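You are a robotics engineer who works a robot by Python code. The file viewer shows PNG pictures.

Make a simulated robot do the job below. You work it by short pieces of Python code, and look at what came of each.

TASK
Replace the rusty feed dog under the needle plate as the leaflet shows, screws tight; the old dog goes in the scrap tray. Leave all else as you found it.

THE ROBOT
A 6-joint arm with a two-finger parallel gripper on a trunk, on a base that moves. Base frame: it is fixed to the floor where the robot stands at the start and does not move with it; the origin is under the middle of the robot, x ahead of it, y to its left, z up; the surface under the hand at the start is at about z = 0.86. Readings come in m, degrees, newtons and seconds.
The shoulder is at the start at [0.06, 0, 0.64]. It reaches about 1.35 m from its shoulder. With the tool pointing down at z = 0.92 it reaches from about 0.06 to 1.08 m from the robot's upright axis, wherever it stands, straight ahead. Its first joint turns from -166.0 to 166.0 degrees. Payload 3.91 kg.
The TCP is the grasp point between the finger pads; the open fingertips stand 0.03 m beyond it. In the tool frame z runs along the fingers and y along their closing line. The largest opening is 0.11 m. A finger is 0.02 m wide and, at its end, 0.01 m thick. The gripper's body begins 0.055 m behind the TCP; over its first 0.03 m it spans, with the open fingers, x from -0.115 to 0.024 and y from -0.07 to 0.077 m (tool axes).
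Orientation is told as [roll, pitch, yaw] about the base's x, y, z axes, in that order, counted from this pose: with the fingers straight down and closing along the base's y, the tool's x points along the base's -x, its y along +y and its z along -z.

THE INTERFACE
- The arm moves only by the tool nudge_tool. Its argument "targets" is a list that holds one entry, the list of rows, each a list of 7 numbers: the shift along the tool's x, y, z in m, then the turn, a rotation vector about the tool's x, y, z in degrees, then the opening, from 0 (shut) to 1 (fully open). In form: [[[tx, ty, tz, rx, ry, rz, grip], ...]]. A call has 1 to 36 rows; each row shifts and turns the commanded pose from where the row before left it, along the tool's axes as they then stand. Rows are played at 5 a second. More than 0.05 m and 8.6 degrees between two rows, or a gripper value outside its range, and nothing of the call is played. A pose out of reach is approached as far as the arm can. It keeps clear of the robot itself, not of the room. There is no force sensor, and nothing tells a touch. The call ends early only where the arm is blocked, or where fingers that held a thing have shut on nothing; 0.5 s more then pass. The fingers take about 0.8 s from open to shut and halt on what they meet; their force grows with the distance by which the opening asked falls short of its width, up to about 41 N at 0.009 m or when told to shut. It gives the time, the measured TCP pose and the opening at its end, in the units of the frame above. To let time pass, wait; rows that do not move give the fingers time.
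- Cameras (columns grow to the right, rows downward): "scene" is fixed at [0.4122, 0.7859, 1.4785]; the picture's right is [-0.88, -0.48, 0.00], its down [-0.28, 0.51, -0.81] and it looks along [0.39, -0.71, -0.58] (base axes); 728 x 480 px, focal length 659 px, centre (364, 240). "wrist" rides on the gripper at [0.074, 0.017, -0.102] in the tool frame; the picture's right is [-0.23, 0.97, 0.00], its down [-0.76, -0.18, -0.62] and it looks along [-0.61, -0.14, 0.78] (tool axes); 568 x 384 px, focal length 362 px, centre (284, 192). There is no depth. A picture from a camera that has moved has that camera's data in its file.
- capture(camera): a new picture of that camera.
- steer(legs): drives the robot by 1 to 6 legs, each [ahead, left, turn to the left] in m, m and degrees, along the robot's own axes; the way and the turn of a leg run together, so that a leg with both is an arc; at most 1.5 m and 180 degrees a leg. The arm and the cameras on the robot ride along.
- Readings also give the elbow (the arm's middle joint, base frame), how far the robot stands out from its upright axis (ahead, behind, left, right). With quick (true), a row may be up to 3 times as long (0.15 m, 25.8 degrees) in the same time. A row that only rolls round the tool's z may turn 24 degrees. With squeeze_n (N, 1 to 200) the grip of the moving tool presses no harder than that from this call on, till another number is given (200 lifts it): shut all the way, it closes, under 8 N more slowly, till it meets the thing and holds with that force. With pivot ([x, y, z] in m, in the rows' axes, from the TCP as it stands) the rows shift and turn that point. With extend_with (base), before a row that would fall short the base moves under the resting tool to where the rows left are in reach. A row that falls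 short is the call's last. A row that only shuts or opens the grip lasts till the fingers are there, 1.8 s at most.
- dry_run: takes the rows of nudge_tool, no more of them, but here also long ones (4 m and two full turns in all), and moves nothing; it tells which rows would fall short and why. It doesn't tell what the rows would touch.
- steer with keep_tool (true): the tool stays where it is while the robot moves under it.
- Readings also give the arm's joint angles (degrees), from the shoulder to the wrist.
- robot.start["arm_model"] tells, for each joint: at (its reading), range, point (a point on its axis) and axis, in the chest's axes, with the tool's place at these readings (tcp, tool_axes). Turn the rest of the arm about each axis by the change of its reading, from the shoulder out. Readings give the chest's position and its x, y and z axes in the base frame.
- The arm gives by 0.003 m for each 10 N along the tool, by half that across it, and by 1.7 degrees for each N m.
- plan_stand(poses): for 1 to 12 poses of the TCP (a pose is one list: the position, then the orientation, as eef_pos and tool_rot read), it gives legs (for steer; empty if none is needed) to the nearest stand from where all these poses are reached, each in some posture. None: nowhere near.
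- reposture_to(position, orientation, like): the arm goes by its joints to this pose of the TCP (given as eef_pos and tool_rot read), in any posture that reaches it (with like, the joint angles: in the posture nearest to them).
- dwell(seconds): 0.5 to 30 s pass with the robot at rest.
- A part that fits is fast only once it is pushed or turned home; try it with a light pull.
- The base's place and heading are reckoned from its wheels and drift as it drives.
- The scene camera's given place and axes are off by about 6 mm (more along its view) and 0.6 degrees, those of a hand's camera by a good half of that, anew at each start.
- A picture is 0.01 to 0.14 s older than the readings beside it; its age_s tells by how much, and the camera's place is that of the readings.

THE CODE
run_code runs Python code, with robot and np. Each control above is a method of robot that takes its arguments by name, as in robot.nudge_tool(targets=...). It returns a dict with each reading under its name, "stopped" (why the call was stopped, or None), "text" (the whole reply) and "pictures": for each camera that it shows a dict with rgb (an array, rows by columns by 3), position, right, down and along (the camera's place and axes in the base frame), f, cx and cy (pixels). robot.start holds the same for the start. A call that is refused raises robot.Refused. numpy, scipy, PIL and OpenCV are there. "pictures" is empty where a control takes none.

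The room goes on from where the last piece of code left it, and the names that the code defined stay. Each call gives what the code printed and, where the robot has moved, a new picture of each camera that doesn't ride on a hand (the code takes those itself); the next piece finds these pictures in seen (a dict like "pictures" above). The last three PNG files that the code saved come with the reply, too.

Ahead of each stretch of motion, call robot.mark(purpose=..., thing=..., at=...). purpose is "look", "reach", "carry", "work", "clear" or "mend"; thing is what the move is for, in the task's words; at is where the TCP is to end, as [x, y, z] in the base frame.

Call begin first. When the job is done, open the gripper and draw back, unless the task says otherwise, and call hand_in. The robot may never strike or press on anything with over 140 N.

Request:
begin()

```text
The code runs in /workdir/runs/start0.
t: 0.0
eef_pos: [0.6361, 0.0758, 1.0762]
tool_rot: [0.0, 0.1, 0.0]
grip_width: 0.11
joint angles: [-7.5, -1.5, 0.0, 91.0, 0.0, 90.3, 7.5]
elbow: [0.093, 0.0051, 1.2351]
robot x, y, heading: [0.0008, 0.0026, 0.2]
stands out: [0.759, 0.305, 0.305, 0.305]
chest position: [0.0608, 0.0006, 0.6396]
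chest axes: [[1.0, 0.0, -0.0029], [0.0, 1.0, -0.0003], [0.0029, 0.0003, 1.0]]
at 0 s; pictures: scene
```

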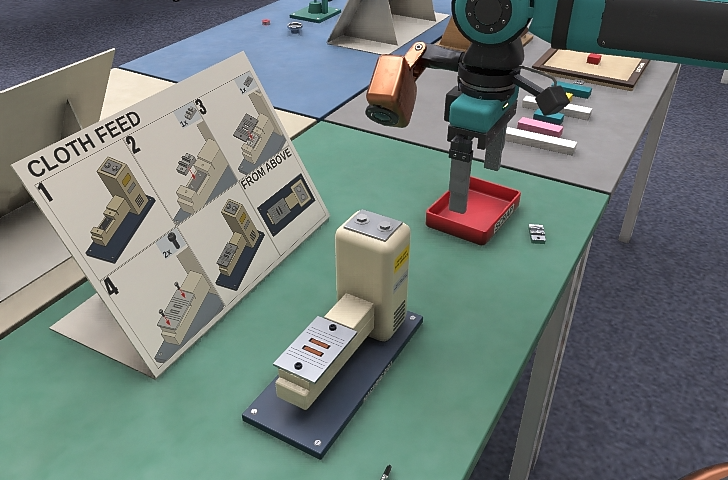

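```python
from PIL import Image
import cv2
print(robot.start.keys())
print(robot.start['text'])
print(robot.start['arm_model'])
s=robot.capture(camera='scene'); w=robot.capture(camera='wrist')
print(s.keys())
S0=s['pictures']['scene']; W0=w['pictures']['wrist']
for P in (S0,W0): print({k:v for k,v in P.items() if k!='rgb'})
def up(P,name,box=None,k=2):
    im=Image.fromarray(P['rgb'] if isinstance(P,dict) else P)
    if box: im=im.crop(box)
    im=im.resize((int(im.width*k),int(im.height*k)),Image.BICUBIC); im.save(name)
up(S0,'a.png',k=2); up(W0,'b.png',k=2); up(S0,'c.png',(0,40,340,390),4)
```

```text
dict_keys(['stopped', 'text', 't', 'eef_pos', 'tool_rot', 'grip_width', 'joint angles', 'elbow', 'robot x, y, heading', 'stands out', 'chest position', 'chest axes', 'pictures', 'arm_model'])
t: 0.0
eef_pos: [0.6361, 0.0758, 1.0762]
tool_rot: [0.0, 0.1, 0.0]
grip_width: 0.11
joint angles: [-7.5, -1.5, 0.0, 91.0, 0.0, 90.3, 7.5]
elbow: [0.093, 0.0051, 1.2351]
robot x, y, heading: [0.0008, 0.0026, 0.2]
stands out: [0.759, 0.305, 0.305, 0.305]
chest position: [0.0608, 0.0006, 0.6396]
chest axes: [[1.0, 0.0, -0.0029], [0.0, 1.0, -0.0003], [0.0029, 0.0003, 1.0]]
{'at': [-7.52, -1.46, 0.0, 91.01, -0.02, 90.35, 7.52], 'range': [[-164.0, 164.0], [-84.0, 118.0], [0.0, 0.0], [2.0, 147.0], [-164.0, 164.0], [-115.0, 115.0], [-172.0, 172.0]], 'point': [[-0.0014, -0.0001, -0.1493], [-0.0018, -0.0002, 0.0007], [-0.0068, -0.0008, 0.1785], [0.0273, 0.0038, 0.5946], [0.2004, 0.0266, 0.6427], [0.5693, 0.0753, 0.6467], [0.5696, 0.0753, 0.5767]], 'axis': [[0.0029, 0.0003, -1.0], [-0.1308, 0.9914, -0.0001], [0.0, 0.0, 0.0], [-0.1308, 0.9914, -0.0001], [0.9913, 0.1308, 0.0107], [-0.1308, 0.9914, -0.0005], [0.0047, 0.0002, -1.0]], 'slides': [False, False, False, False, False, False, False], 'tcp':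 [0.5703, 0.0753, 0.4417], 'tool_axes': [[-1.0, 0.0, -0.0047], [0.0, 1.0, 0.0002], [0.0047, 0.0002, -1.0]]}
dict_keys(['stopped', 'text', 'taken', 'pictures'])
{'position': array([0.4122, 0.7859, 1.4785]), 'right': array([-0.8781, -0.4785,  0.    ]), 'down': array([-0.278 ,  0.5102, -0.8139]), 'along': array([ 0.3895, -0.7147, -0.581 ]), 'f': 659.4, 'cx': 364.0, 'cy': 240.0, 'age_s': 0.053}
{'position': array([0.5619, 0.0936, 1.1774]), 'right': array([2.273e-01, 9.738e-01, 8.000e-04]), 'down': array([ 0.7614, -0.1783,  0.6234]), 'along': array([ 0.6072, -0.1411, -0.782 ]), 'f': 361.7, 'cx': 284.0, 'cy': 192.0, 'age_s': 0.031}
at 0 s; pictures: a.png, b.png, c.png
```

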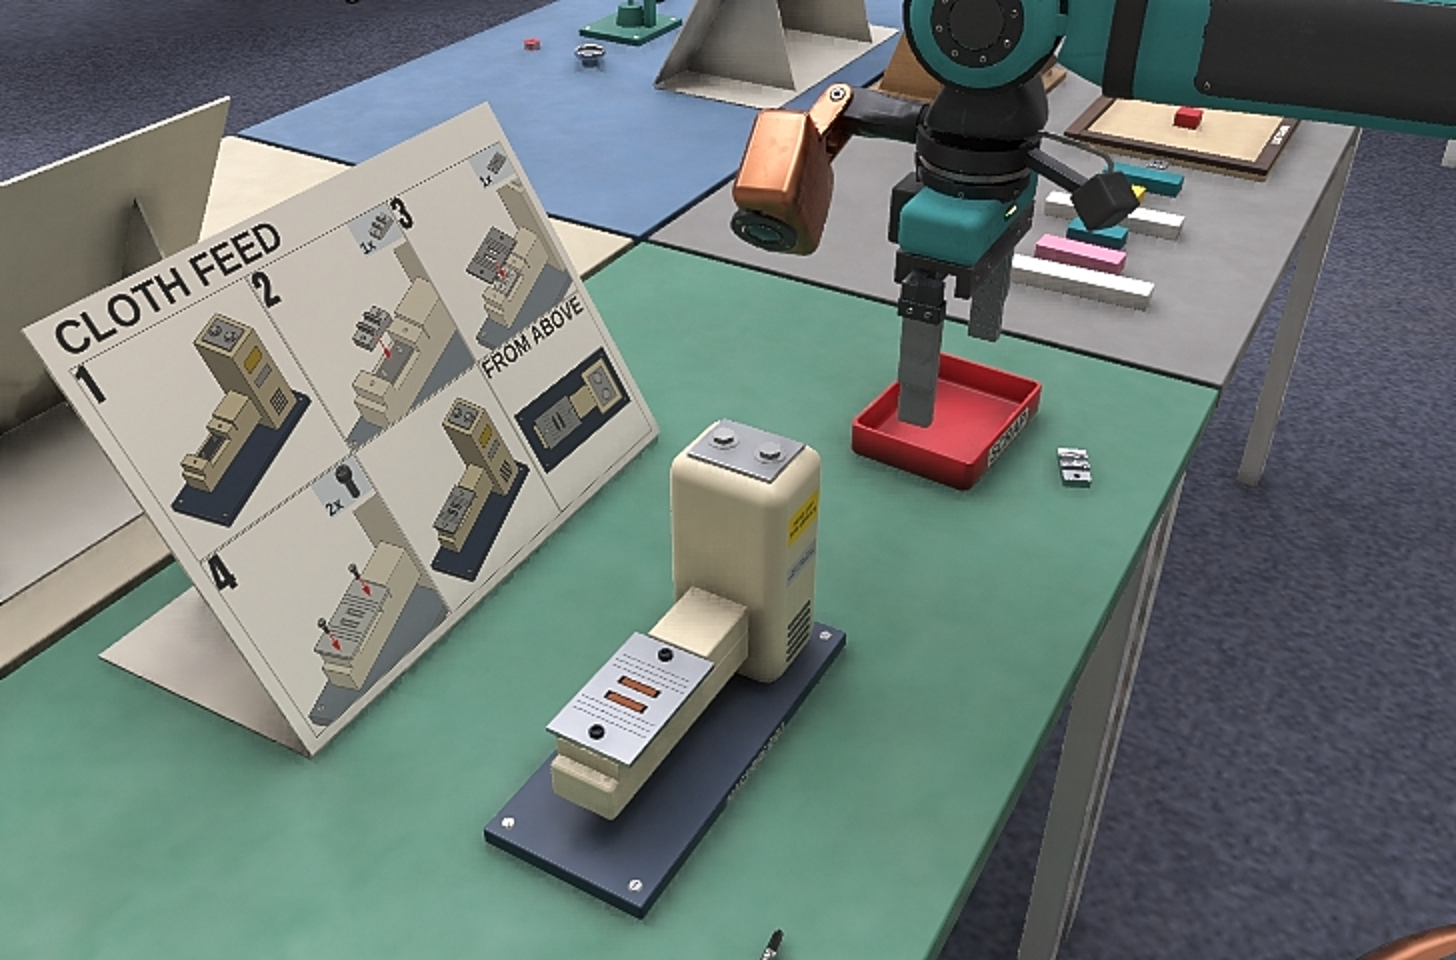

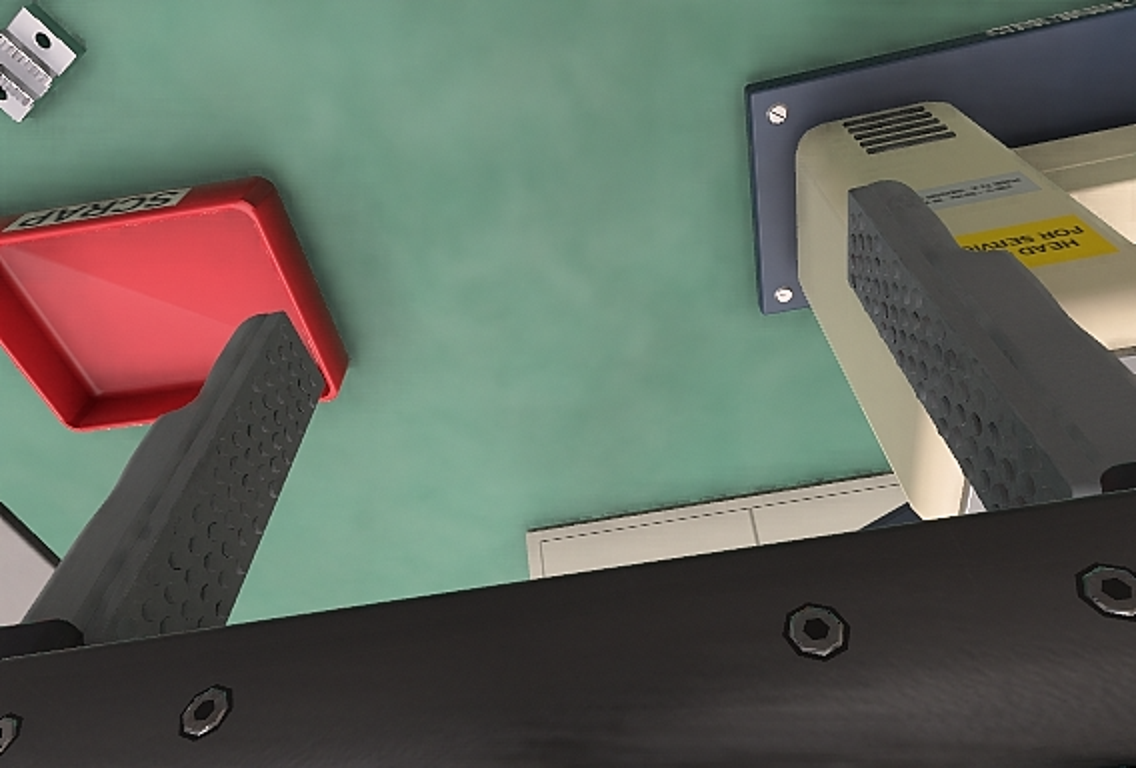

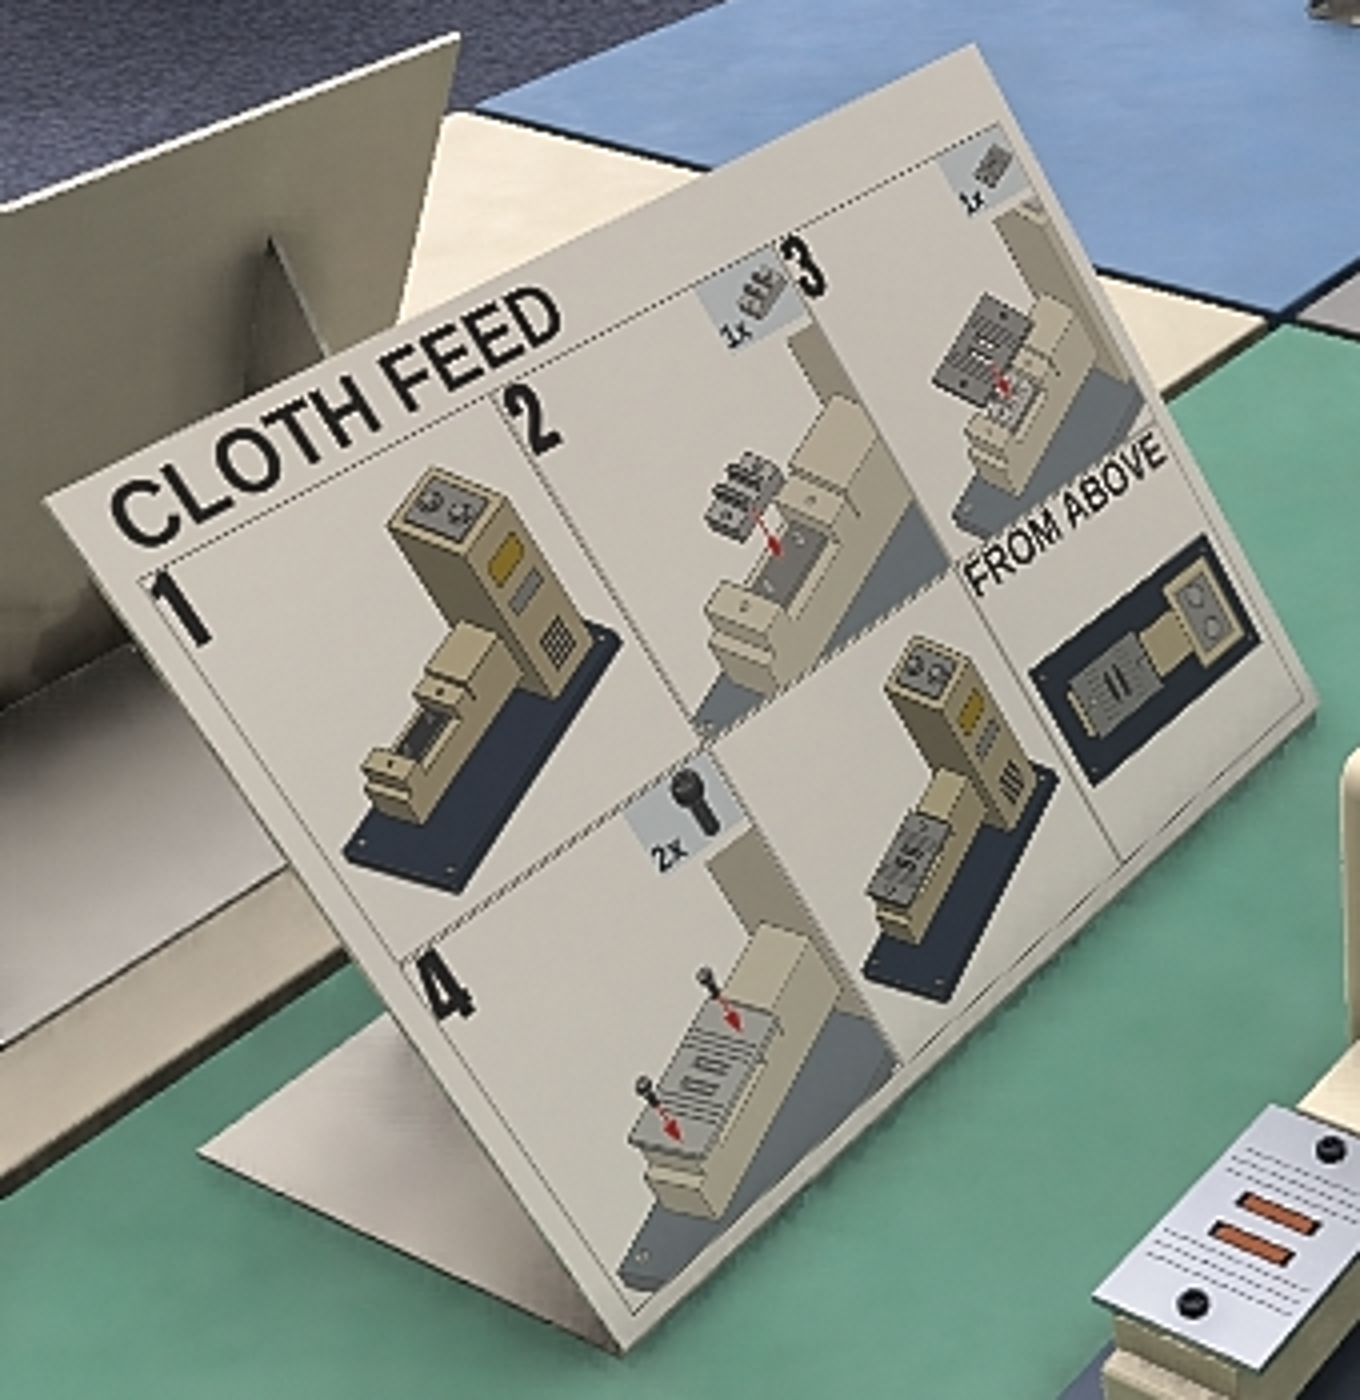

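```python
def ray(P,u,v):
    d=P['along']+P['right']*(u-P['cx'])/P['f']+P['down']*(v-P['cy'])/P['f']
    return np.array(P['position']),d/np.linalg.norm(d)
def hit(P,u,v,z):
    o,d=ray(P,u,v); return o+d*(z-o[2])/d[2]
def proj(P,X):
    q=np.array(X)-P['position']; zz=q@P['along']
    return np.array([P['cx']+P['f']*(q@P['right'])/zz,P['cy']+P['f']*(q@P['down'])/zz])
def tri(obs):
    A=np.zeros((3,3));b=np.zeros(3)
    for P,u,v in obs:
        o,d=ray(P,u,v);M=np.eye(3)-np.outer(d,d);A+=M;b+=M@o
    X=np.linalg.solve(A,b)
    return X,[np.round(proj(P,X)-(u,v),1) for P,u,v in obs]
np.set_printoptions(precision=4,suppress=True)
up(S0,'a.png',(230,280,400,470),6); up(S0,'b.png',(350,430,430,480),12); up(S0,'c.png',(500,200,570,260),14)
print('base screw',tri([(S0,412.5,317.5),(W0,388.5,57)]))
for n,(u,v) in dict(tooltip=(388,466),dog=(537,235),trayc=(483,245),base1=(321,459),base2=(242,420),base3=(423,321),leaf1=(156,378),leaf2=(329,220),edge1=(609,194),edge2=(464,479)).items(): print(n,hit(S0,u,v,0.86))
```

```text
base screw (array([0.6803, 0.1575, 0.8628]), [array([-1.3, -0.8]), array([-0.4, -2.4])])
tooltip [0.6008 0.3851 0.86  ]
dog [ 0.5857 -0.1223  0.86  ]
trayc [ 0.6533 -0.0538  0.86  ]
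base1 [0.6697 0.4124 0.86  ]
base2 [0.7788 0.411  0.86  ]
base3 [0.6636 0.1548 0.86  ]
leaf1 [0.913  0.4097 0.86  ]
leaf2 [0.9064 0.0023 0.86  ]
edge1 [ 0.5097 -0.3091  0.86  ]
edge2 [0.522  0.3606 0.86  ]
at 0 s; pictures: a.png, b.png, c.png
```

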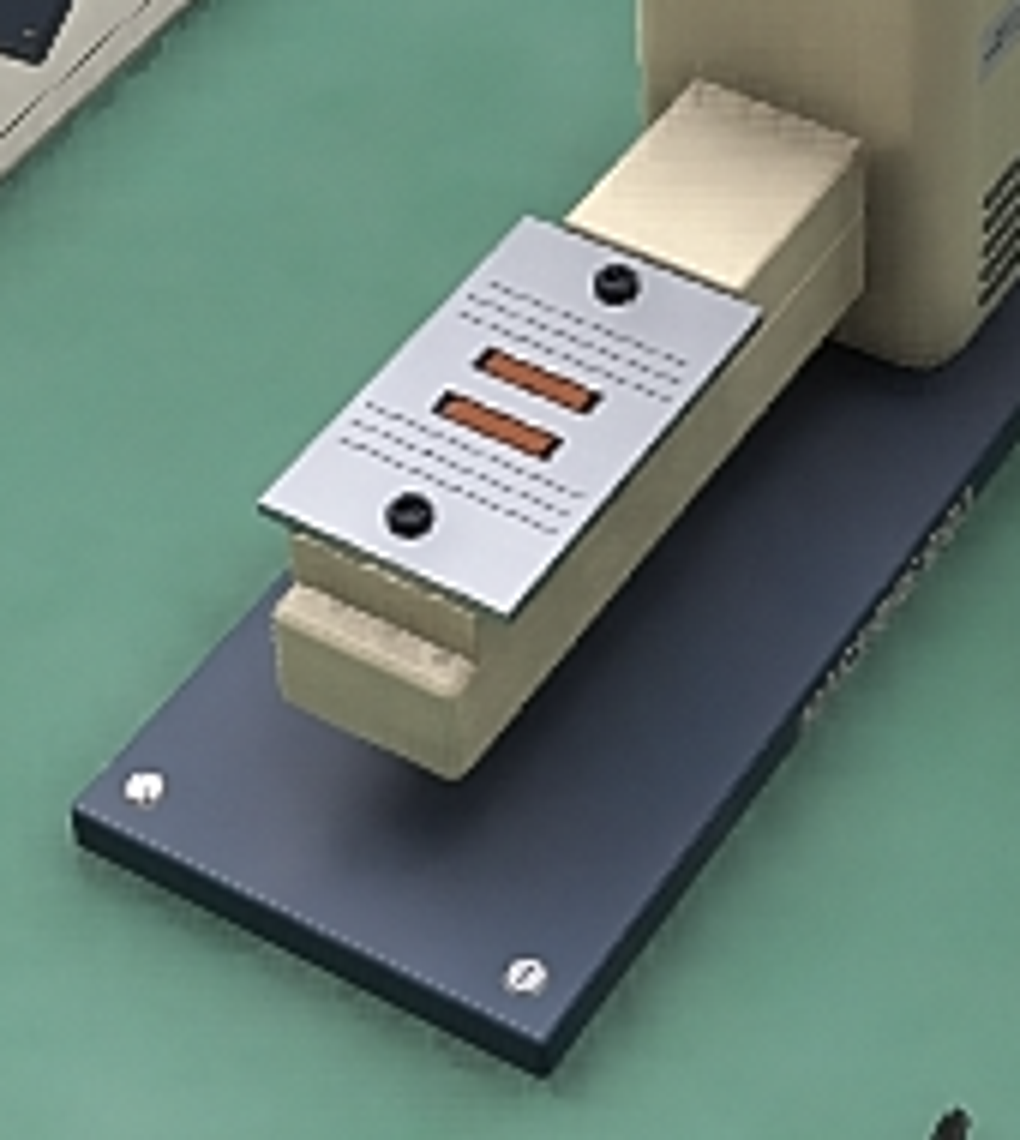

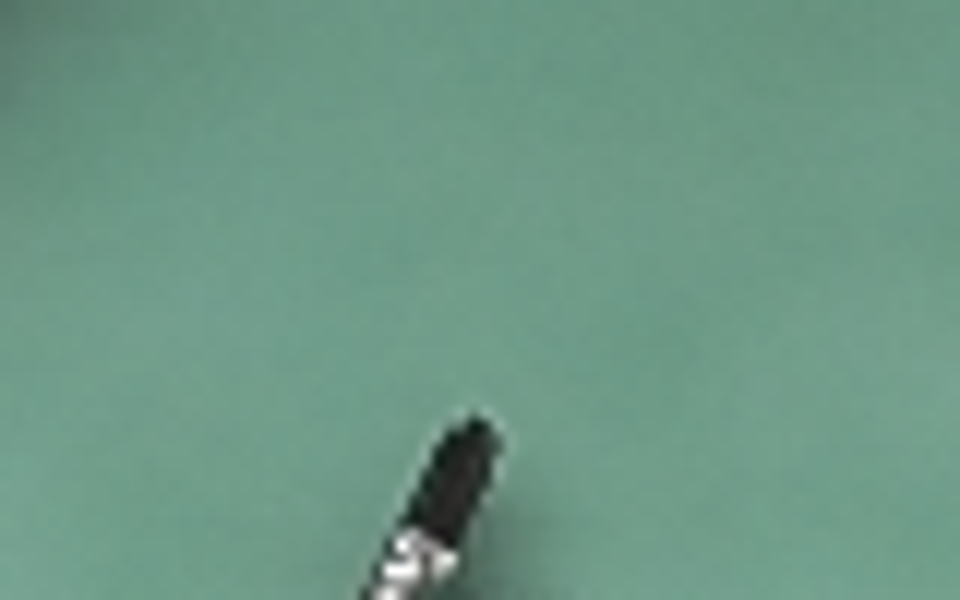

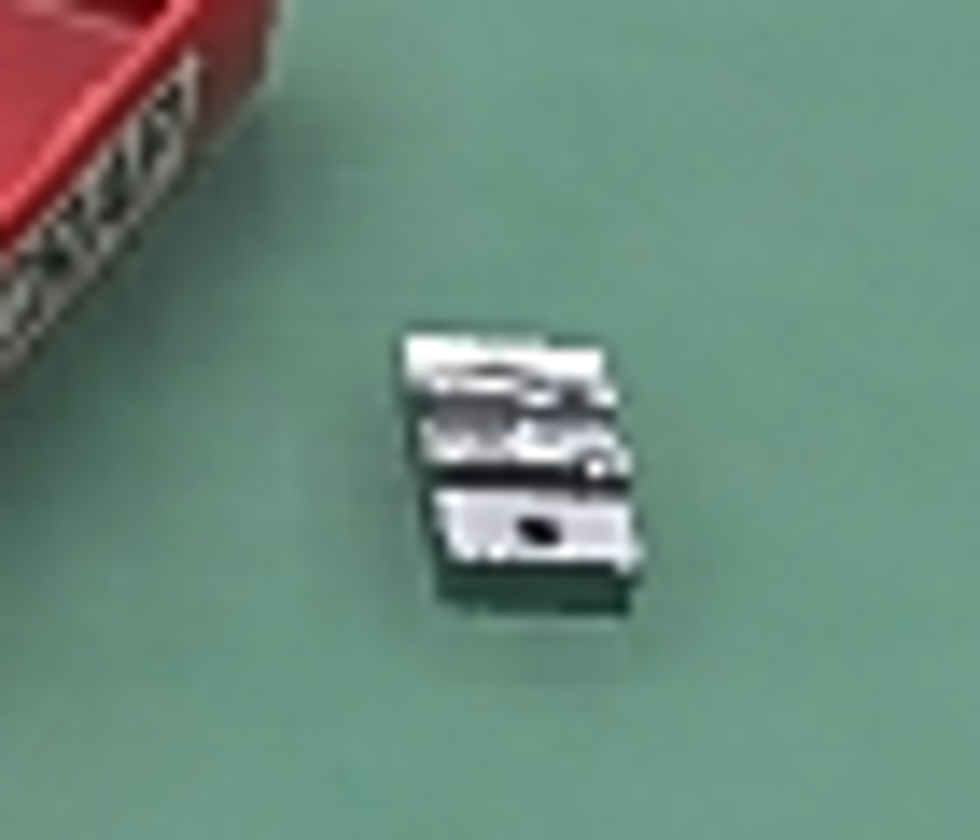

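```python
from scipy.spatial.transform import Rotation as Ro, Slerp
R0=np.diag([-1.,1,-1])
def RPY(r,p,y): return Ro.from_euler('xyz',[r,p,y],degrees=True).as_matrix()@R0
def toRPY(R): return Ro.from_matrix(R@R0.T).as_euler('xyz',degrees=True)
class St: pass
st=St(); st.p=np.array(robot.start['eef_pos'],float); st.R=RPY(*robot.start['tool_rot']); st.g=1.0; st.last=robot.start
def rows_from(poses,p=None,R=None):
    p=st.p if p is None else p; R=st.R if R is None else R
    rows=[]
    for q,Q,g in poses:
        rows.append([*(R.T@(np.array(q)-p)),*Ro.from_matrix(R.T@Q).as_rotvec(degrees=True),float(np.clip(g,0,1))]); p=np.array(q);R=Q
    return [[float(x) for x in r] for r in rows]
def path(wps,v=0.04,w=7.5,ease=True,start=None):
    # wps: list of (p,R,g); constant-rate with eased ends
    pts=[start or (st.p,st.R,st.g)]
    for q,Q,g in wps:
        pts.append((pts[-1][0] if q is None else np.array(q,float), pts[-1][1] if Q is None else Q, pts[-1][2] if g is None else g))
    L=[max(np.linalg.norm(b[0]-a[0])/v,np.degrees(Ro.from_matrix(a[1].T@b[1]).magnitude())/w,1e-6) for a,b in zip(pts,pts[1:])]
    C=np.r_[0,np.cumsum(L)];T=C[-1]
    if ease and T>1.0:
        n=int(np.ceil(T+1)); wt=np.ones(n); wt[0]=wt[-1]=0.5
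    else: n=max(1,int(np.ceil(T))); wt=np.ones(n)
    ss=np.cumsum(wt)/wt.sum()*T
    out=[]
    for s in ss:
        i=min(np.searchsorted(C,s-1e-9)-1,len(L)-1); i=max(i,0); f=min((s-C[i])/L[i],1); a,b=pts[i],pts[i+1]
        out.append((a[0]+(b[0]-a[0])*f, a[1]@Ro.from_rotvec(Ro.from_matrix(a[1].T@b[1]).as_rotvec()*f).as_matrix(), a[2]+(b[2]-a[2])*f))
    return out
def show(r):
    print('t',r['t'],'pos',r['eef_pos'],'rot',r['tool_rot'],'w',r['grip_width'],'J',r['joint angles'],'stop',r['stopped'],'| cmd',st.p,toRPY(st.R).round(1))
def play(poses,**kw):
    for i in range(0,len(poses),36):
        ch=poses[i:i+36]
        r=robot.nudge_tool(targets=[rows_from(ch)],**kw)
        st.p,st.R,st.g=np.array(ch[-1][0]),ch[-1][1],ch[-1][2]; st.last=r
        if r['stopped']:
            print(r['text']); st.p=np.array(r['eef_pos']); st.R=RPY(*r['tool_rot']); break
    show(r); return r
def dry(poses):
    if len(poses)>36: poses=[poses[i] for i in np.linspace(0,len(poses)-1,36).astype(int)]
    r=robot.dry_run(targets=[rows_from(poses)]); print(r['text'] if isinstance(r,dict) else r); return r
def cap(c='wrist'): return robot.capture(camera=c)['pictures'][c]
# heights along the machine's centre plane x~0.722
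def hitx(P,u,v,x):
    o,d=ray(P,u,v); return o+d*(x-o[0])/d[0]
for n,(u,v) in dict(coltop=(373,225),sA=(298.3,366),sB=(332.6,327.5),armend=(360,299)).items(): print(n,hitx(S0,u,v,0.722))
dry(path([((0.52,0.45,1.10),RPY(0,0,0),1)]))
```

```text
coltop [0.722  0.1944 1.0245]
sA [0.722  0.3696 0.9402]
sB [0.722  0.2956 0.9373]
armend [0.722  0.2281 0.931 ]
every row is in reach
at 0 s; pictures: scene
```

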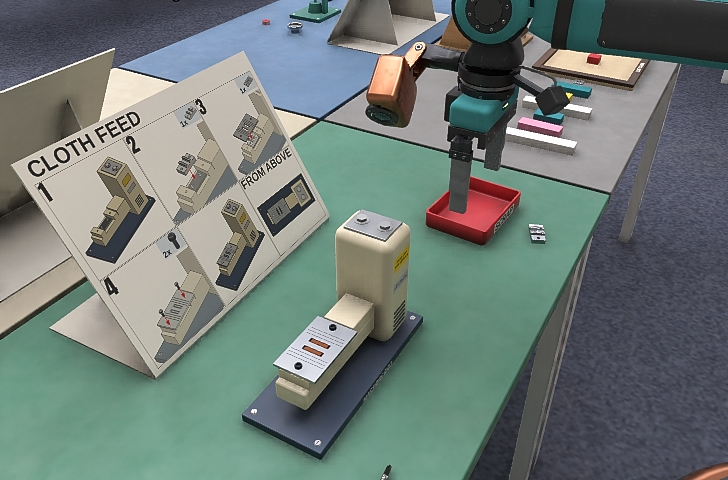

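```python
robot.mark(purpose='reach',thing='screwdriver',at=[0.55,0.43,1.07])
r=play(path([((0.55,0.43,1.07),RPY(0,0,0),1)]))
print(r['pictures'].keys())
W1=cap(); S1=cap('scene'); up(W1,'a.png',k=2.5)
```

```text
t 3.5 pos [0.5483, 0.431, 1.0728] rot [-0.1, 0.1, 0.0] w 0.11 J [-41.4, 5.4, 0.0, 83.8, 0.0, 90.8, 41.4] stop None | cmd [0.55 0.43 1.07] [0. 0. 0.]
dict_keys([])
at 4 s; pictures: scene, a.png
```

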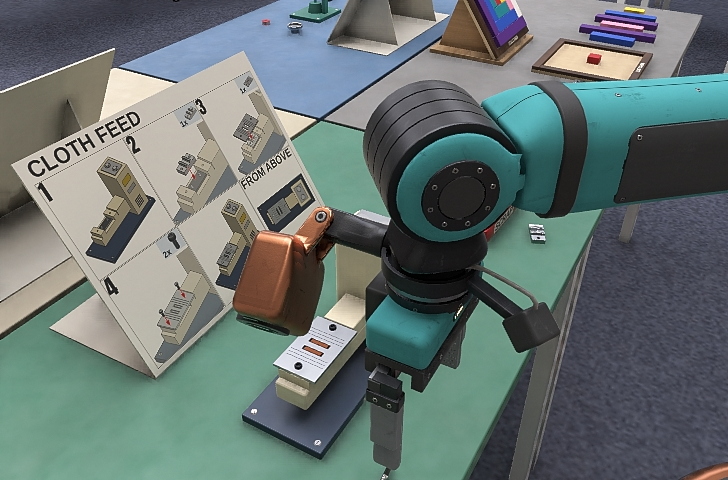

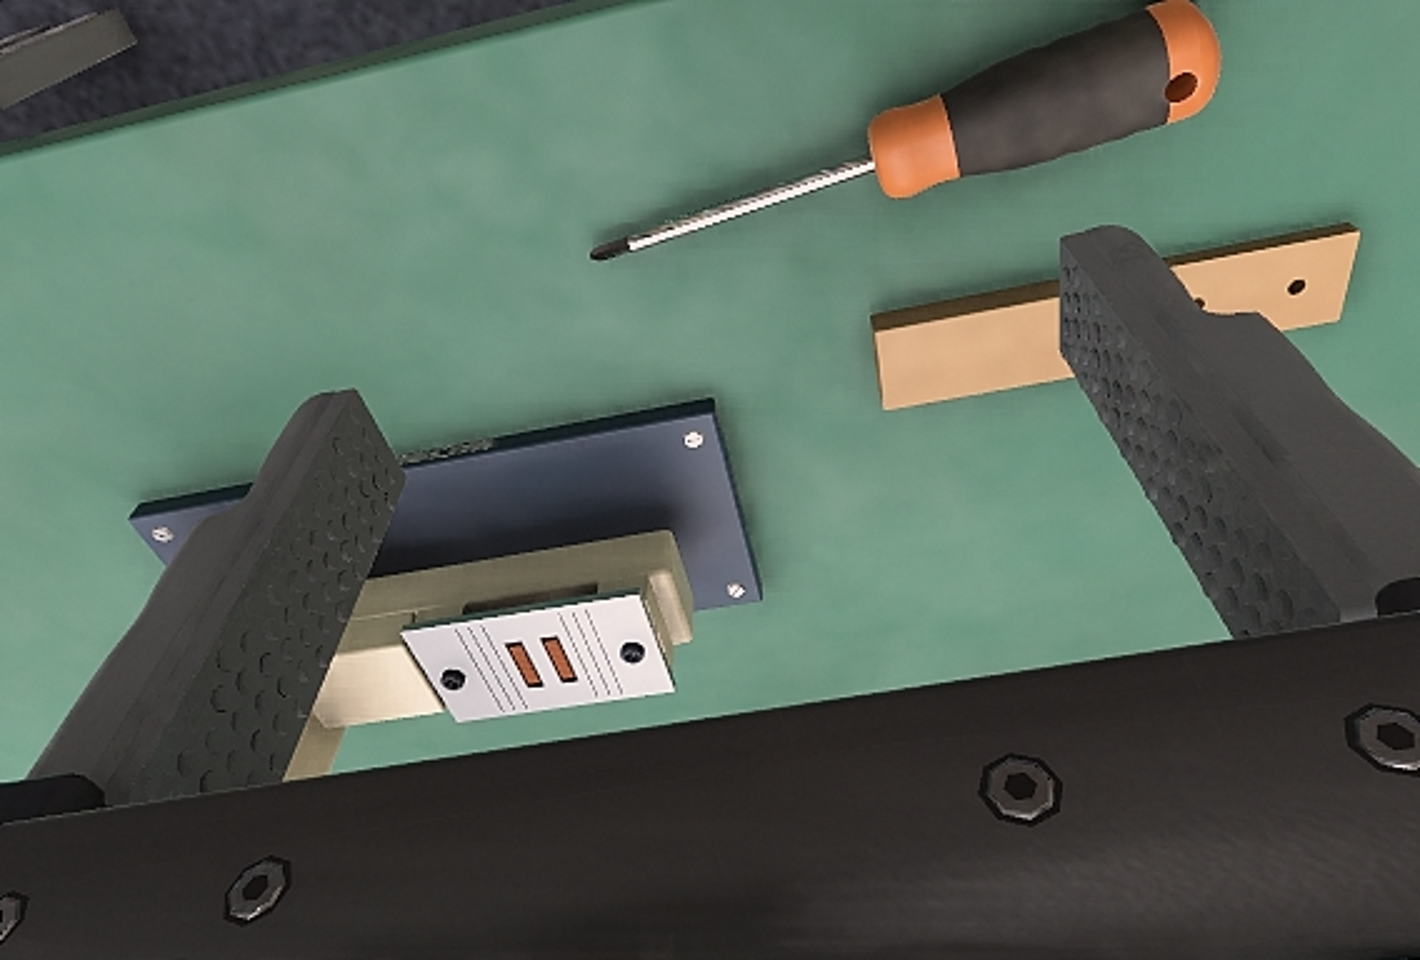

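```python
print({k:v for k,v in W1.items() if k!='rgb'})
print(r['text'])
up(W1,'a.png',(150,200,300,300),9); up(W1,'b.png',(225,0,500,120),5); up(W1,'c.png',(340,80,560,180),6)
k=2.5
print('sA',tri([(S0,298.3,366),(W1,632/k,652/k)]))
print('sB',tri([(S0,332.6,327.5),(W1,453/k,679/k)]))
print('c1',tri([(S0,230+510/6,280+615/6),(W1,640/k,595/k)]))
print('c2',tri([(S0,230+259/6,280+503/6),(W1,675/k,692/k)]))
print('c3',tri([(S0,230+525/6,280+214/6),(W1,456/k,722/k)]))
print('c4',tri([(S0,230+763/6,280+308/6),(W1,402/k,631/k)]))
print('bs1',tri([(S0,230+526/6,280+974/6),(W1,693/k,440/k)]))
print('bs2',tri([(S0,230+143/6,280+787/6),(W1,736/k,591/k)]))
print('bs3',tri([(S0,412.5,317.5),(W1,162/k,535/k),(W0,388.5,57)]), tri([(W1,162/k,535/k),(W0,388.5,57)]))
print('tip',tri([(S0,350+480/12,430+415/12),(W1,590/k,256/k)]))
for n,(u,v) in dict(tip=(590,256),neck=(872,165),end=(1220,50)).items(): print(n,hit(W1,u/k,v/k,0.873))
for n,(u,v) in dict(a=(874,329),b=(884,410),c=(1360,232),d=(1340,320),h1=(1296,287),h2=(1197,304)).items(): print(n,hit(W1,u/k,v/k,0.87))
```

```text
{'position': array([0.4748, 0.4473, 1.174 ]), 'right': array([ 0.2274,  0.9737, -0.0021]), 'down': array([ 0.7632, -0.1769,  0.6216]), 'along': array([ 0.6048, -0.143 , -0.7833]), 'f': 361.7, 'cx': 284.0, 'cy': 192.0, 'age_s': 0.048}
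t: 3.5
eef_pos: [0.5483, 0.431, 1.0728]
tool_rot: [-0.1, 0.1, 0.0]
grip_width: 0.11
joint angles: [-41.4, 5.4, 0.0, 83.8, 0.0, 90.8, 41.4]
elbow: [0.1389, 0.066, 1.2265]
joints allow a turn about the tool's z of: [130.0, -210.0]
robot x, y, heading: [0.0008, 0.0026, 0.2]
stands out: [0.672, 0.305, 0.522, 0.305]
chest position: [0.0618, 0.001, 0.64]
chest axes: [[1.0, 0.0001, -0.0028], [-0.0001, 1.0, -0.0016], [0.0028, 0.0016, 1.0]]
sA (array([0.73  , 0.3589, 0.9351]), [array([-0.4, -5.5]), array([ 3. , -5.6])])
sB (array([0.7256, 0.2882, 0.9389]), [array([ 0.6, -5.7]), array([ 4.6, -5.6])])
c1 (array([0.7017, 0.3697, 0.9333]), [array([-0.9, -5.6]), array([ 2.8, -6. ])])
c2 (array([0.7567, 0.3695, 0.9355]), [array([-0.3, -5.8]), array([ 3.1, -5.6])])
c3 (array([0.7529, 0.2779, 0.9379]), [array([ 0.8, -5.6]), array([ 4.6, -5.3])])
c4 (array([0.6972, 0.2788, 0.9371]), [array([ 0.4, -5.4]), array([ 4.5, -5.4])])
bs1 (array([0.6905, 0.39  , 0.8576]), [array([-1.8, -4.2]), array([ 1.1, -4.5])])
bs2 (array([0.7775, 0.3909, 0.8636]), [array([-1. , -4.7]), array([ 1.7, -4.3])])
bs3 (array([0.6784, 0.156 , 0.8717]), [array([ 0.7, -5.9]), array([ 6. , -4.9]), array([ 0. , -0.8])]) (array([0.6763, 0.1543, 0.8807]), [array([-0.4, -0.6]), array([0.3, 0.8])])
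tip (array([0.6096, 0.3665, 0.838 ]), [array([-1.9, -2.3]), array([-0. , -3.4])])
tip [0.5987 0.3739 0.873 ]
neck [0.5891 0.4753 0.873 ]
end [0.5779 0.5839 0.873 ]
a [0.6524 0.4689 0.87  ]
b [0.6902 0.4685 0.87  ]
c [0.6527 0.64   0.87  ]
d [0.6882 0.6398 0.87  ]
h1 [0.6701 0.6215 0.87  ]
h2 [0.6691 0.5869 0.87  ]
at 4 s; pictures: a.png, b.png, c.png
```

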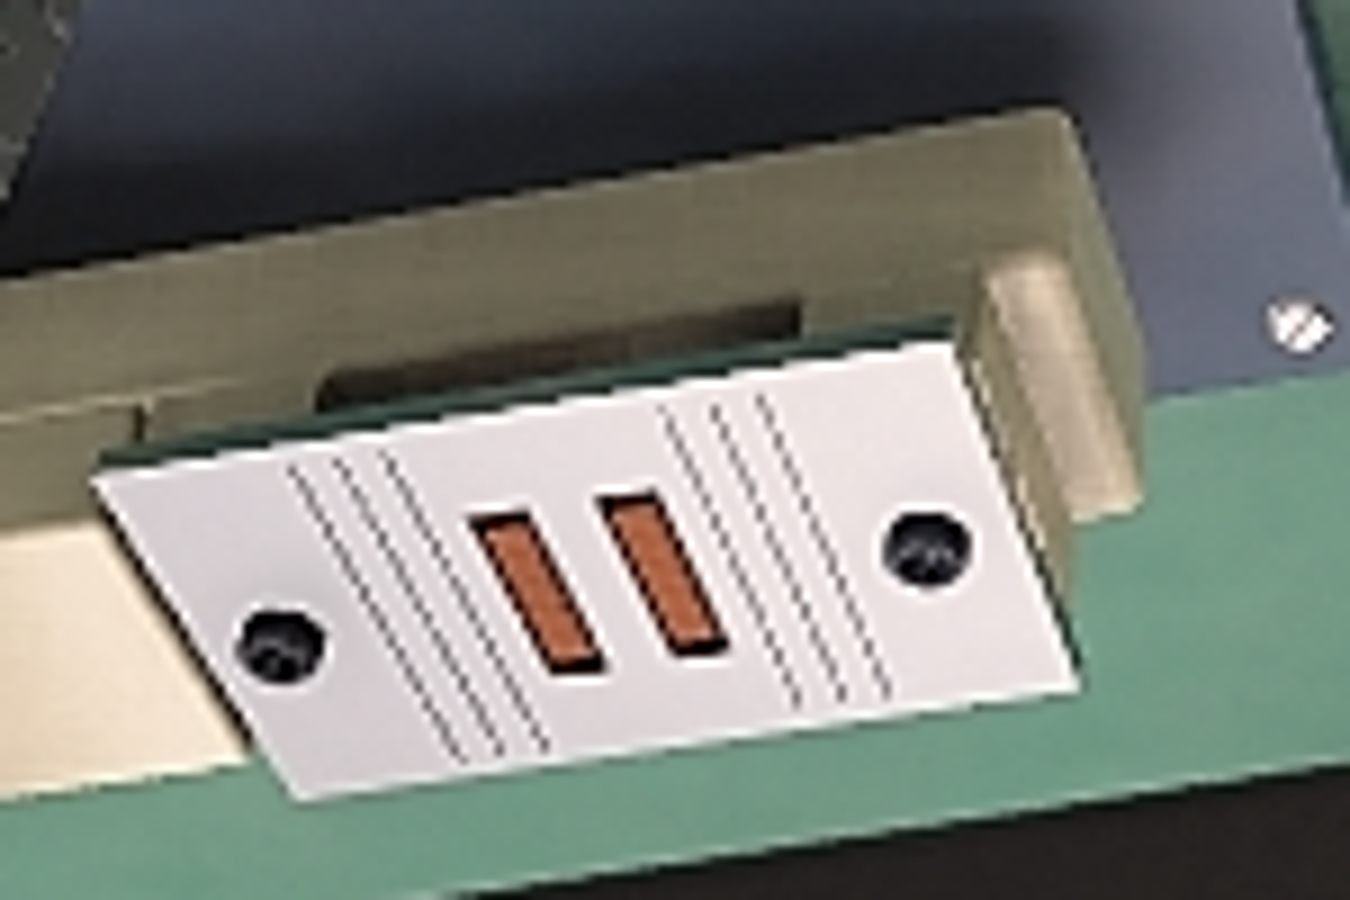

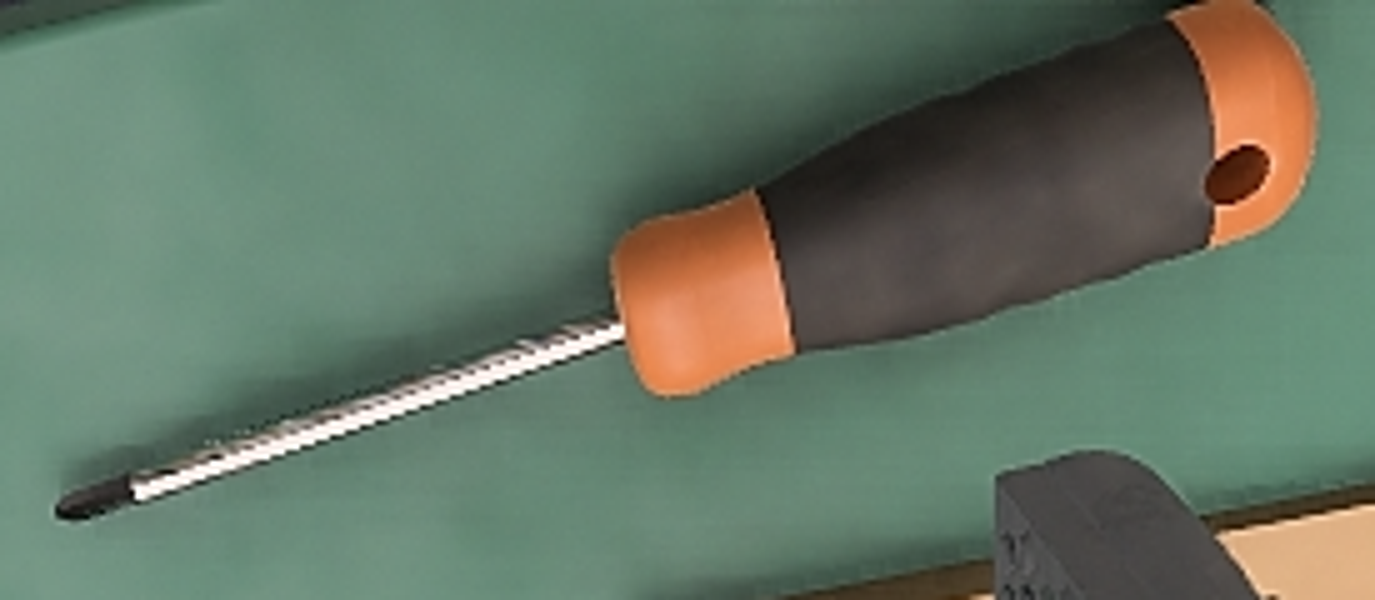

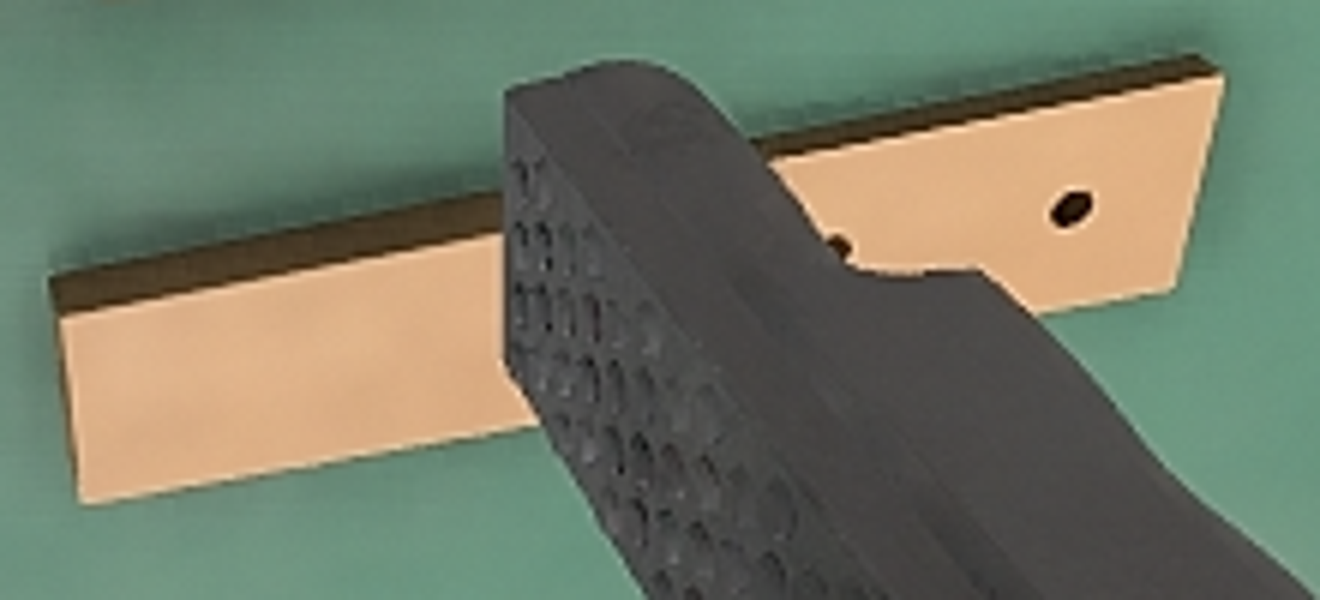

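```python
def ortho(P,O,ex,ey,xr,yr,res,name=None,grid=None):
    xs=np.arange(xr[0],xr[1],res); ys=np.arange(yr[0],yr[1],res)
    X=np.array(O)[None,None]+xs[None,:,None]*np.array(ex)+ys[:,None,None]*np.array(ey)
    q=X-P['position']; zz=q@P['along']
    u=P['cx']+P['f']*(q@P['right'])/zz-0.5; v=P['cy']+P['f']*(q@P['down'])/zz-0.5
    im=cv2.remap(P['rgb'],u.astype(np.float32),v.astype(np.float32),cv2.INTER_CUBIC)
    raw=im.copy()
    if grid:
        ov=im.copy()
        for g in np.arange(np.ceil(xr[0]/grid)*grid,xr[1],grid):
            c=int(round((g-xr[0])/res)); cv2.line(ov,(c,0),(c,im.shape[0]),(255,255,0),1); cv2.putText(im,'%d'%round(g*1000),(c+2,12),0,0.42,(255,255,255),1)
        for g in np.arange(np.ceil(yr[0]/grid)*grid,yr[1],grid):
            c=int(round((g-yr[0])/res)); cv2.line(ov,(0,c),(im.shape[1],c),(255,255,0),1); cv2.putText(im,'%d'%round(g*1000),(2,c-2),0,0.42,(255,255,255),1)
        im=cv2.addWeighted(im,0.7,ov,0.3,0)
    if name: Image.fromarray(im).save(name)
    return raw
tip=hit(W1,225+55/5,511/5,0.872); neck=hit(W1,225+622/5,327/5,0.875)
d=(tip-neck)/np.linalg.norm(tip-neck); vv=neck-W1['position']; n=np.cross(d,vv); n/=np.linalg.norm(n)
print(tip,neck,d,n)
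_=ortho(W1,neck,-d,n,(-0.11,0.12),(-0.03,0.03),0.00016,'a.png',0.01)
up(S1,'b.png',(220,180,580,480),3.5)
```

```text
[0.5989 0.3737 0.872 ] [0.5879 0.4757 0.875 ] [ 0.107  -0.9938 -0.0293] [0.9287 0.0894 0.3598]
at 4 s; pictures: a.png, b.png
```

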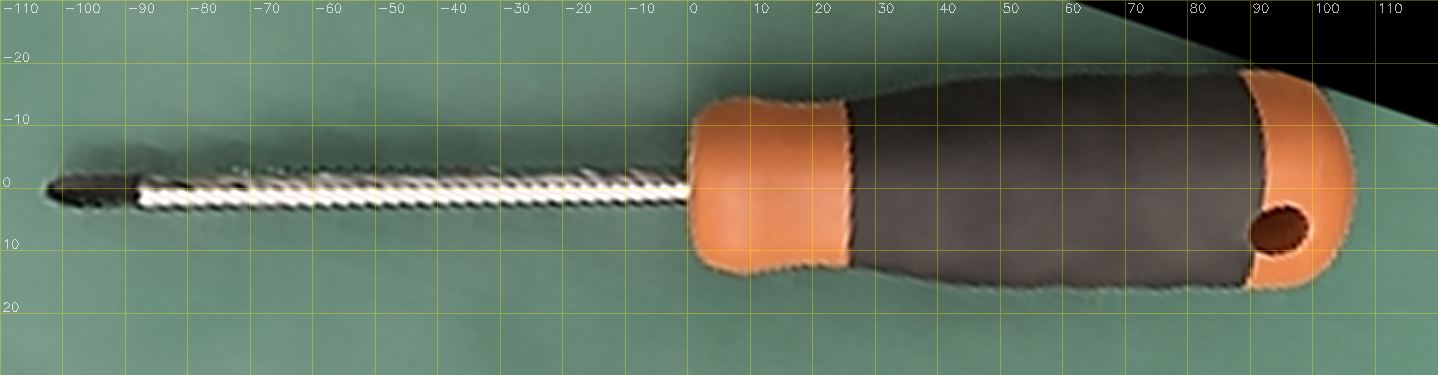

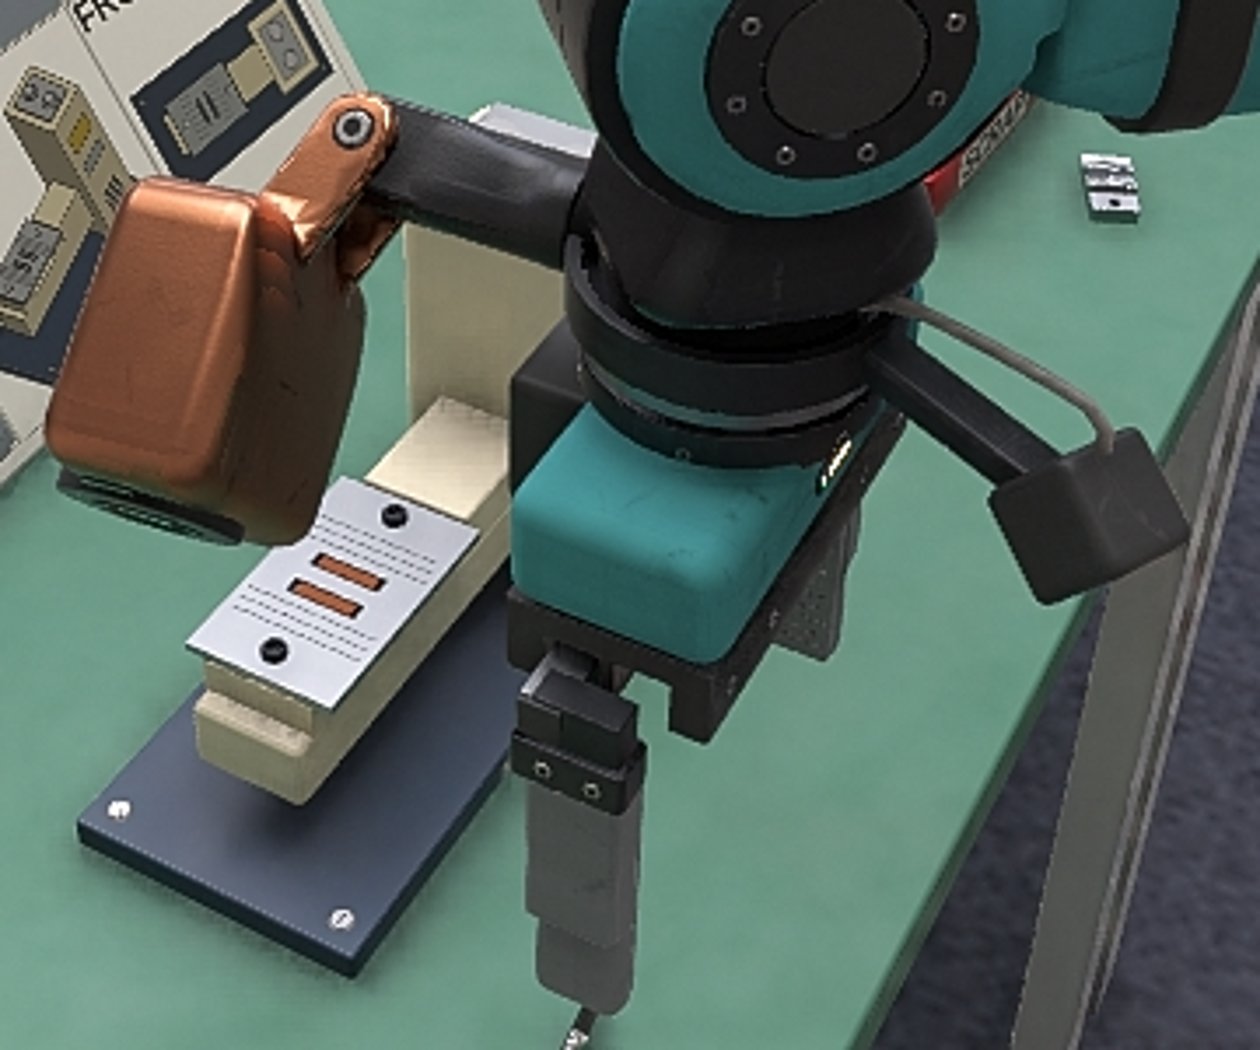

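```python
from scipy.optimize import least_squares
AM=robot.start['arm_model']
def fk(J,full=False):
    T=np.eye(4); Ts=[]
    for i in range(7):
        ax=np.array(AM['axis'][i]); 
        if np.linalg.norm(ax)>0:
            Rr=Ro.from_rotvec(ax/np.linalg.norm(ax)*np.radians(J[i]-AM['at'][i])).as_matrix(); p=np.array(AM['point'][i])
            M=np.eye(4);M[:3,:3]=Rr;M[:3,3]=p-Rr@p;T=T@M
        Ts.append(T)
    C=np.array(robot.start['chest axes']).T; c=np.array(robot.start['chest position'])
    p=c+C@(T[:3,:3]@AM['tcp']+T[:3,3]); R=C@T[:3,:3]@np.array(AM['tool_axes']).T
    return p,R
def ik(p,R,J0):
    idx=[0,1,3,4,5,6]
    def f(x):
        J=np.zeros(7);J[idx]=x;q,Q=fk(J); return np.r_[(q-p)*5,Ro.from_matrix(Q.T@R).as_rotvec()]
    s=least_squares(f,np.array(J0)[idx]); J=np.zeros(7);J[idx]=s.x;return J
def ikpath(poses,every=3):
    J=st.last['joint angles']
    for i,(p,R,g) in enumerate(poses):
        J=ik(p,R,J)
        if i%every==0 or i==len(poses)-1: print(i,p,J.round(0))
print(fk(r['joint angles']))
Z=np.array([0,0,1.])
def slant(d,a):
    a=np.radians(a); z=np.cos(a)*d-np.sin(a)*Z; x=-np.sin(a)*d-np.cos(a)*Z; return np.c_[x,np.cross(z,x),z]
dS=np.array([0.112,-0.9937,0]); dS/=np.linalg.norm(dS)
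G=np.array([0.5875,0.4757,0.877])-dS*0.080
for a in (40,45,50):
    R=slant(dS,a); p=G-R[:,2]*0.02
    print(a,toRPY(R))
    ps=path([(p-R[:,2]*0.05+Z*0.05,R,0.6),(p,R,0.6)])
    ikpath(ps,6); dry(ps)
```

```text
(array([0.5454, 0.4292, 1.075 ]), array([[-1., -0.,  0.],
       [-0.,  1.,  0.],
       [-0.,  0., -1.]]))
40 [  0.     -50.     -83.5693]
0 [0.5509 0.437  1.0661] [-42.   6.   0.  84.  -2.  90.  45.]
6 [0.5615 0.5212 1.0199] [-53.  16.   0.  78. -25.  97.  93.]
12 [0.5721 0.6053 0.9737] [-57.  32.   0.  63. -35. 121. 131.]
15 [0.5768 0.5704 0.8899] [-55.  31.   0.  75. -33. 112. 137.]
would fall short: row 13 (row 13: joint 5 at its end (1 is at the shoulder); short by 0.014 m and 7.0 degrees; another posture of the arm reaches the last pose; with extend_with the robot looks for a place from which the rows are in reach)
45 [  0.     -45.     -83.5693]
0 [0.5509 0.4369 1.0663] [-42.   6.   0.  84.  -2.  90.  45.]
6 [0.5618 0.5197 1.0219] [-52.  16.   0.  78. -22.  96.  93.]
12 [0.5727 0.6024 0.9776] [-56.  31.   0.  64. -31. 118. 132.]
15 [0.577  0.5692 0.8911] [-55.  29.   0.  76. -30. 109. 137.]
would fall short: row 13 (row 13: joint 5 at its end (1 is at the shoulder); short by 0.009 m and 4.0 degrees; another posture of the arm reaches the last pose; with extend_with the robot looks for a place from which the rows are in reach)
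50 [ -0.     -40.     -83.5693]
0 [0.5509 0.4368 1.0664] [-42.   6.   0.  84.  -2.  90.  45.]
6 [0.5622 0.5179 1.0238] [-51.  15.   0.  78. -20.  96.  93.]
12 [0.5734 0.599  0.9811] [-56.  30.   0.  64. -28. 115. 133.]
15 [0.5771 0.568  0.8923] [-54.  28.   0.  76. -27. 106. 138.]
every row is in reach
at 4 s; pictures: scene
```

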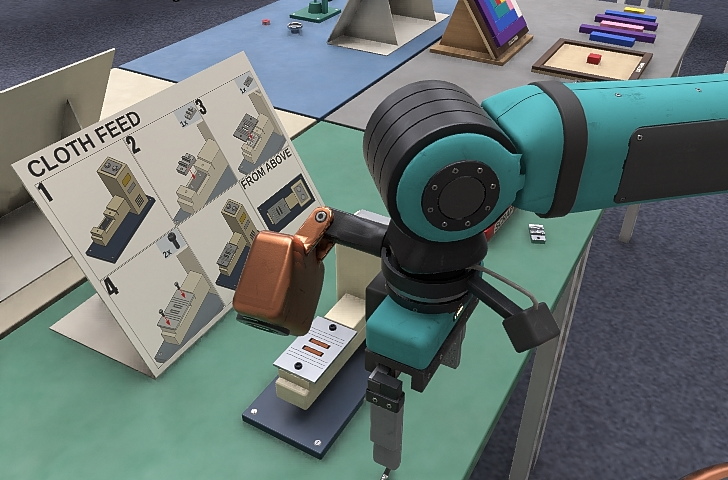

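```python
VIEWS={}
def snap(name):
    w=cap(); s=cap('scene'); r=st.last
    w['p']=np.array(r['eef_pos']); w['R']=RPY(*r['tool_rot']); w['cp']=st.p.copy(); w['cR']=st.R.copy(); w['J']=r['joint angles']; w['S']=s; w['w']=r['grip_width']
    VIEWS[name]=w; return w,s
W0.update(p=np.array(robot.start['eef_pos']),R=RPY(*robot.start['tool_rot']),J=robot.start['joint angles'],S=S0); VIEWS['0']=W0
W1.update(p=np.array(r['eef_pos']),R=RPY(*r['tool_rot']),J=r['joint angles'],S=S1); VIEWS['1']=W1
robot.mark(purpose='reach',thing='screwdriver',at=[0.577,0.569,0.891])
r=play(path([((0.57,0.56,1.045),RPY(0,0,-12),0.9)]))
W2,S2=snap('2'); up(W2,'a.png',k=2.5)
```

```text
t 5.1 pos [0.568, 0.5587, 1.0463] rot [0.0, 0.1, -12.0] w 0.1 J [-47.7, 15.7, 0.0, 73.1, 0.1, 90.9, 59.6] stop None | cmd [0.57  0.56  1.045] [  0.   0. -12.]
at 5 s; pictures: scene, a.png
```

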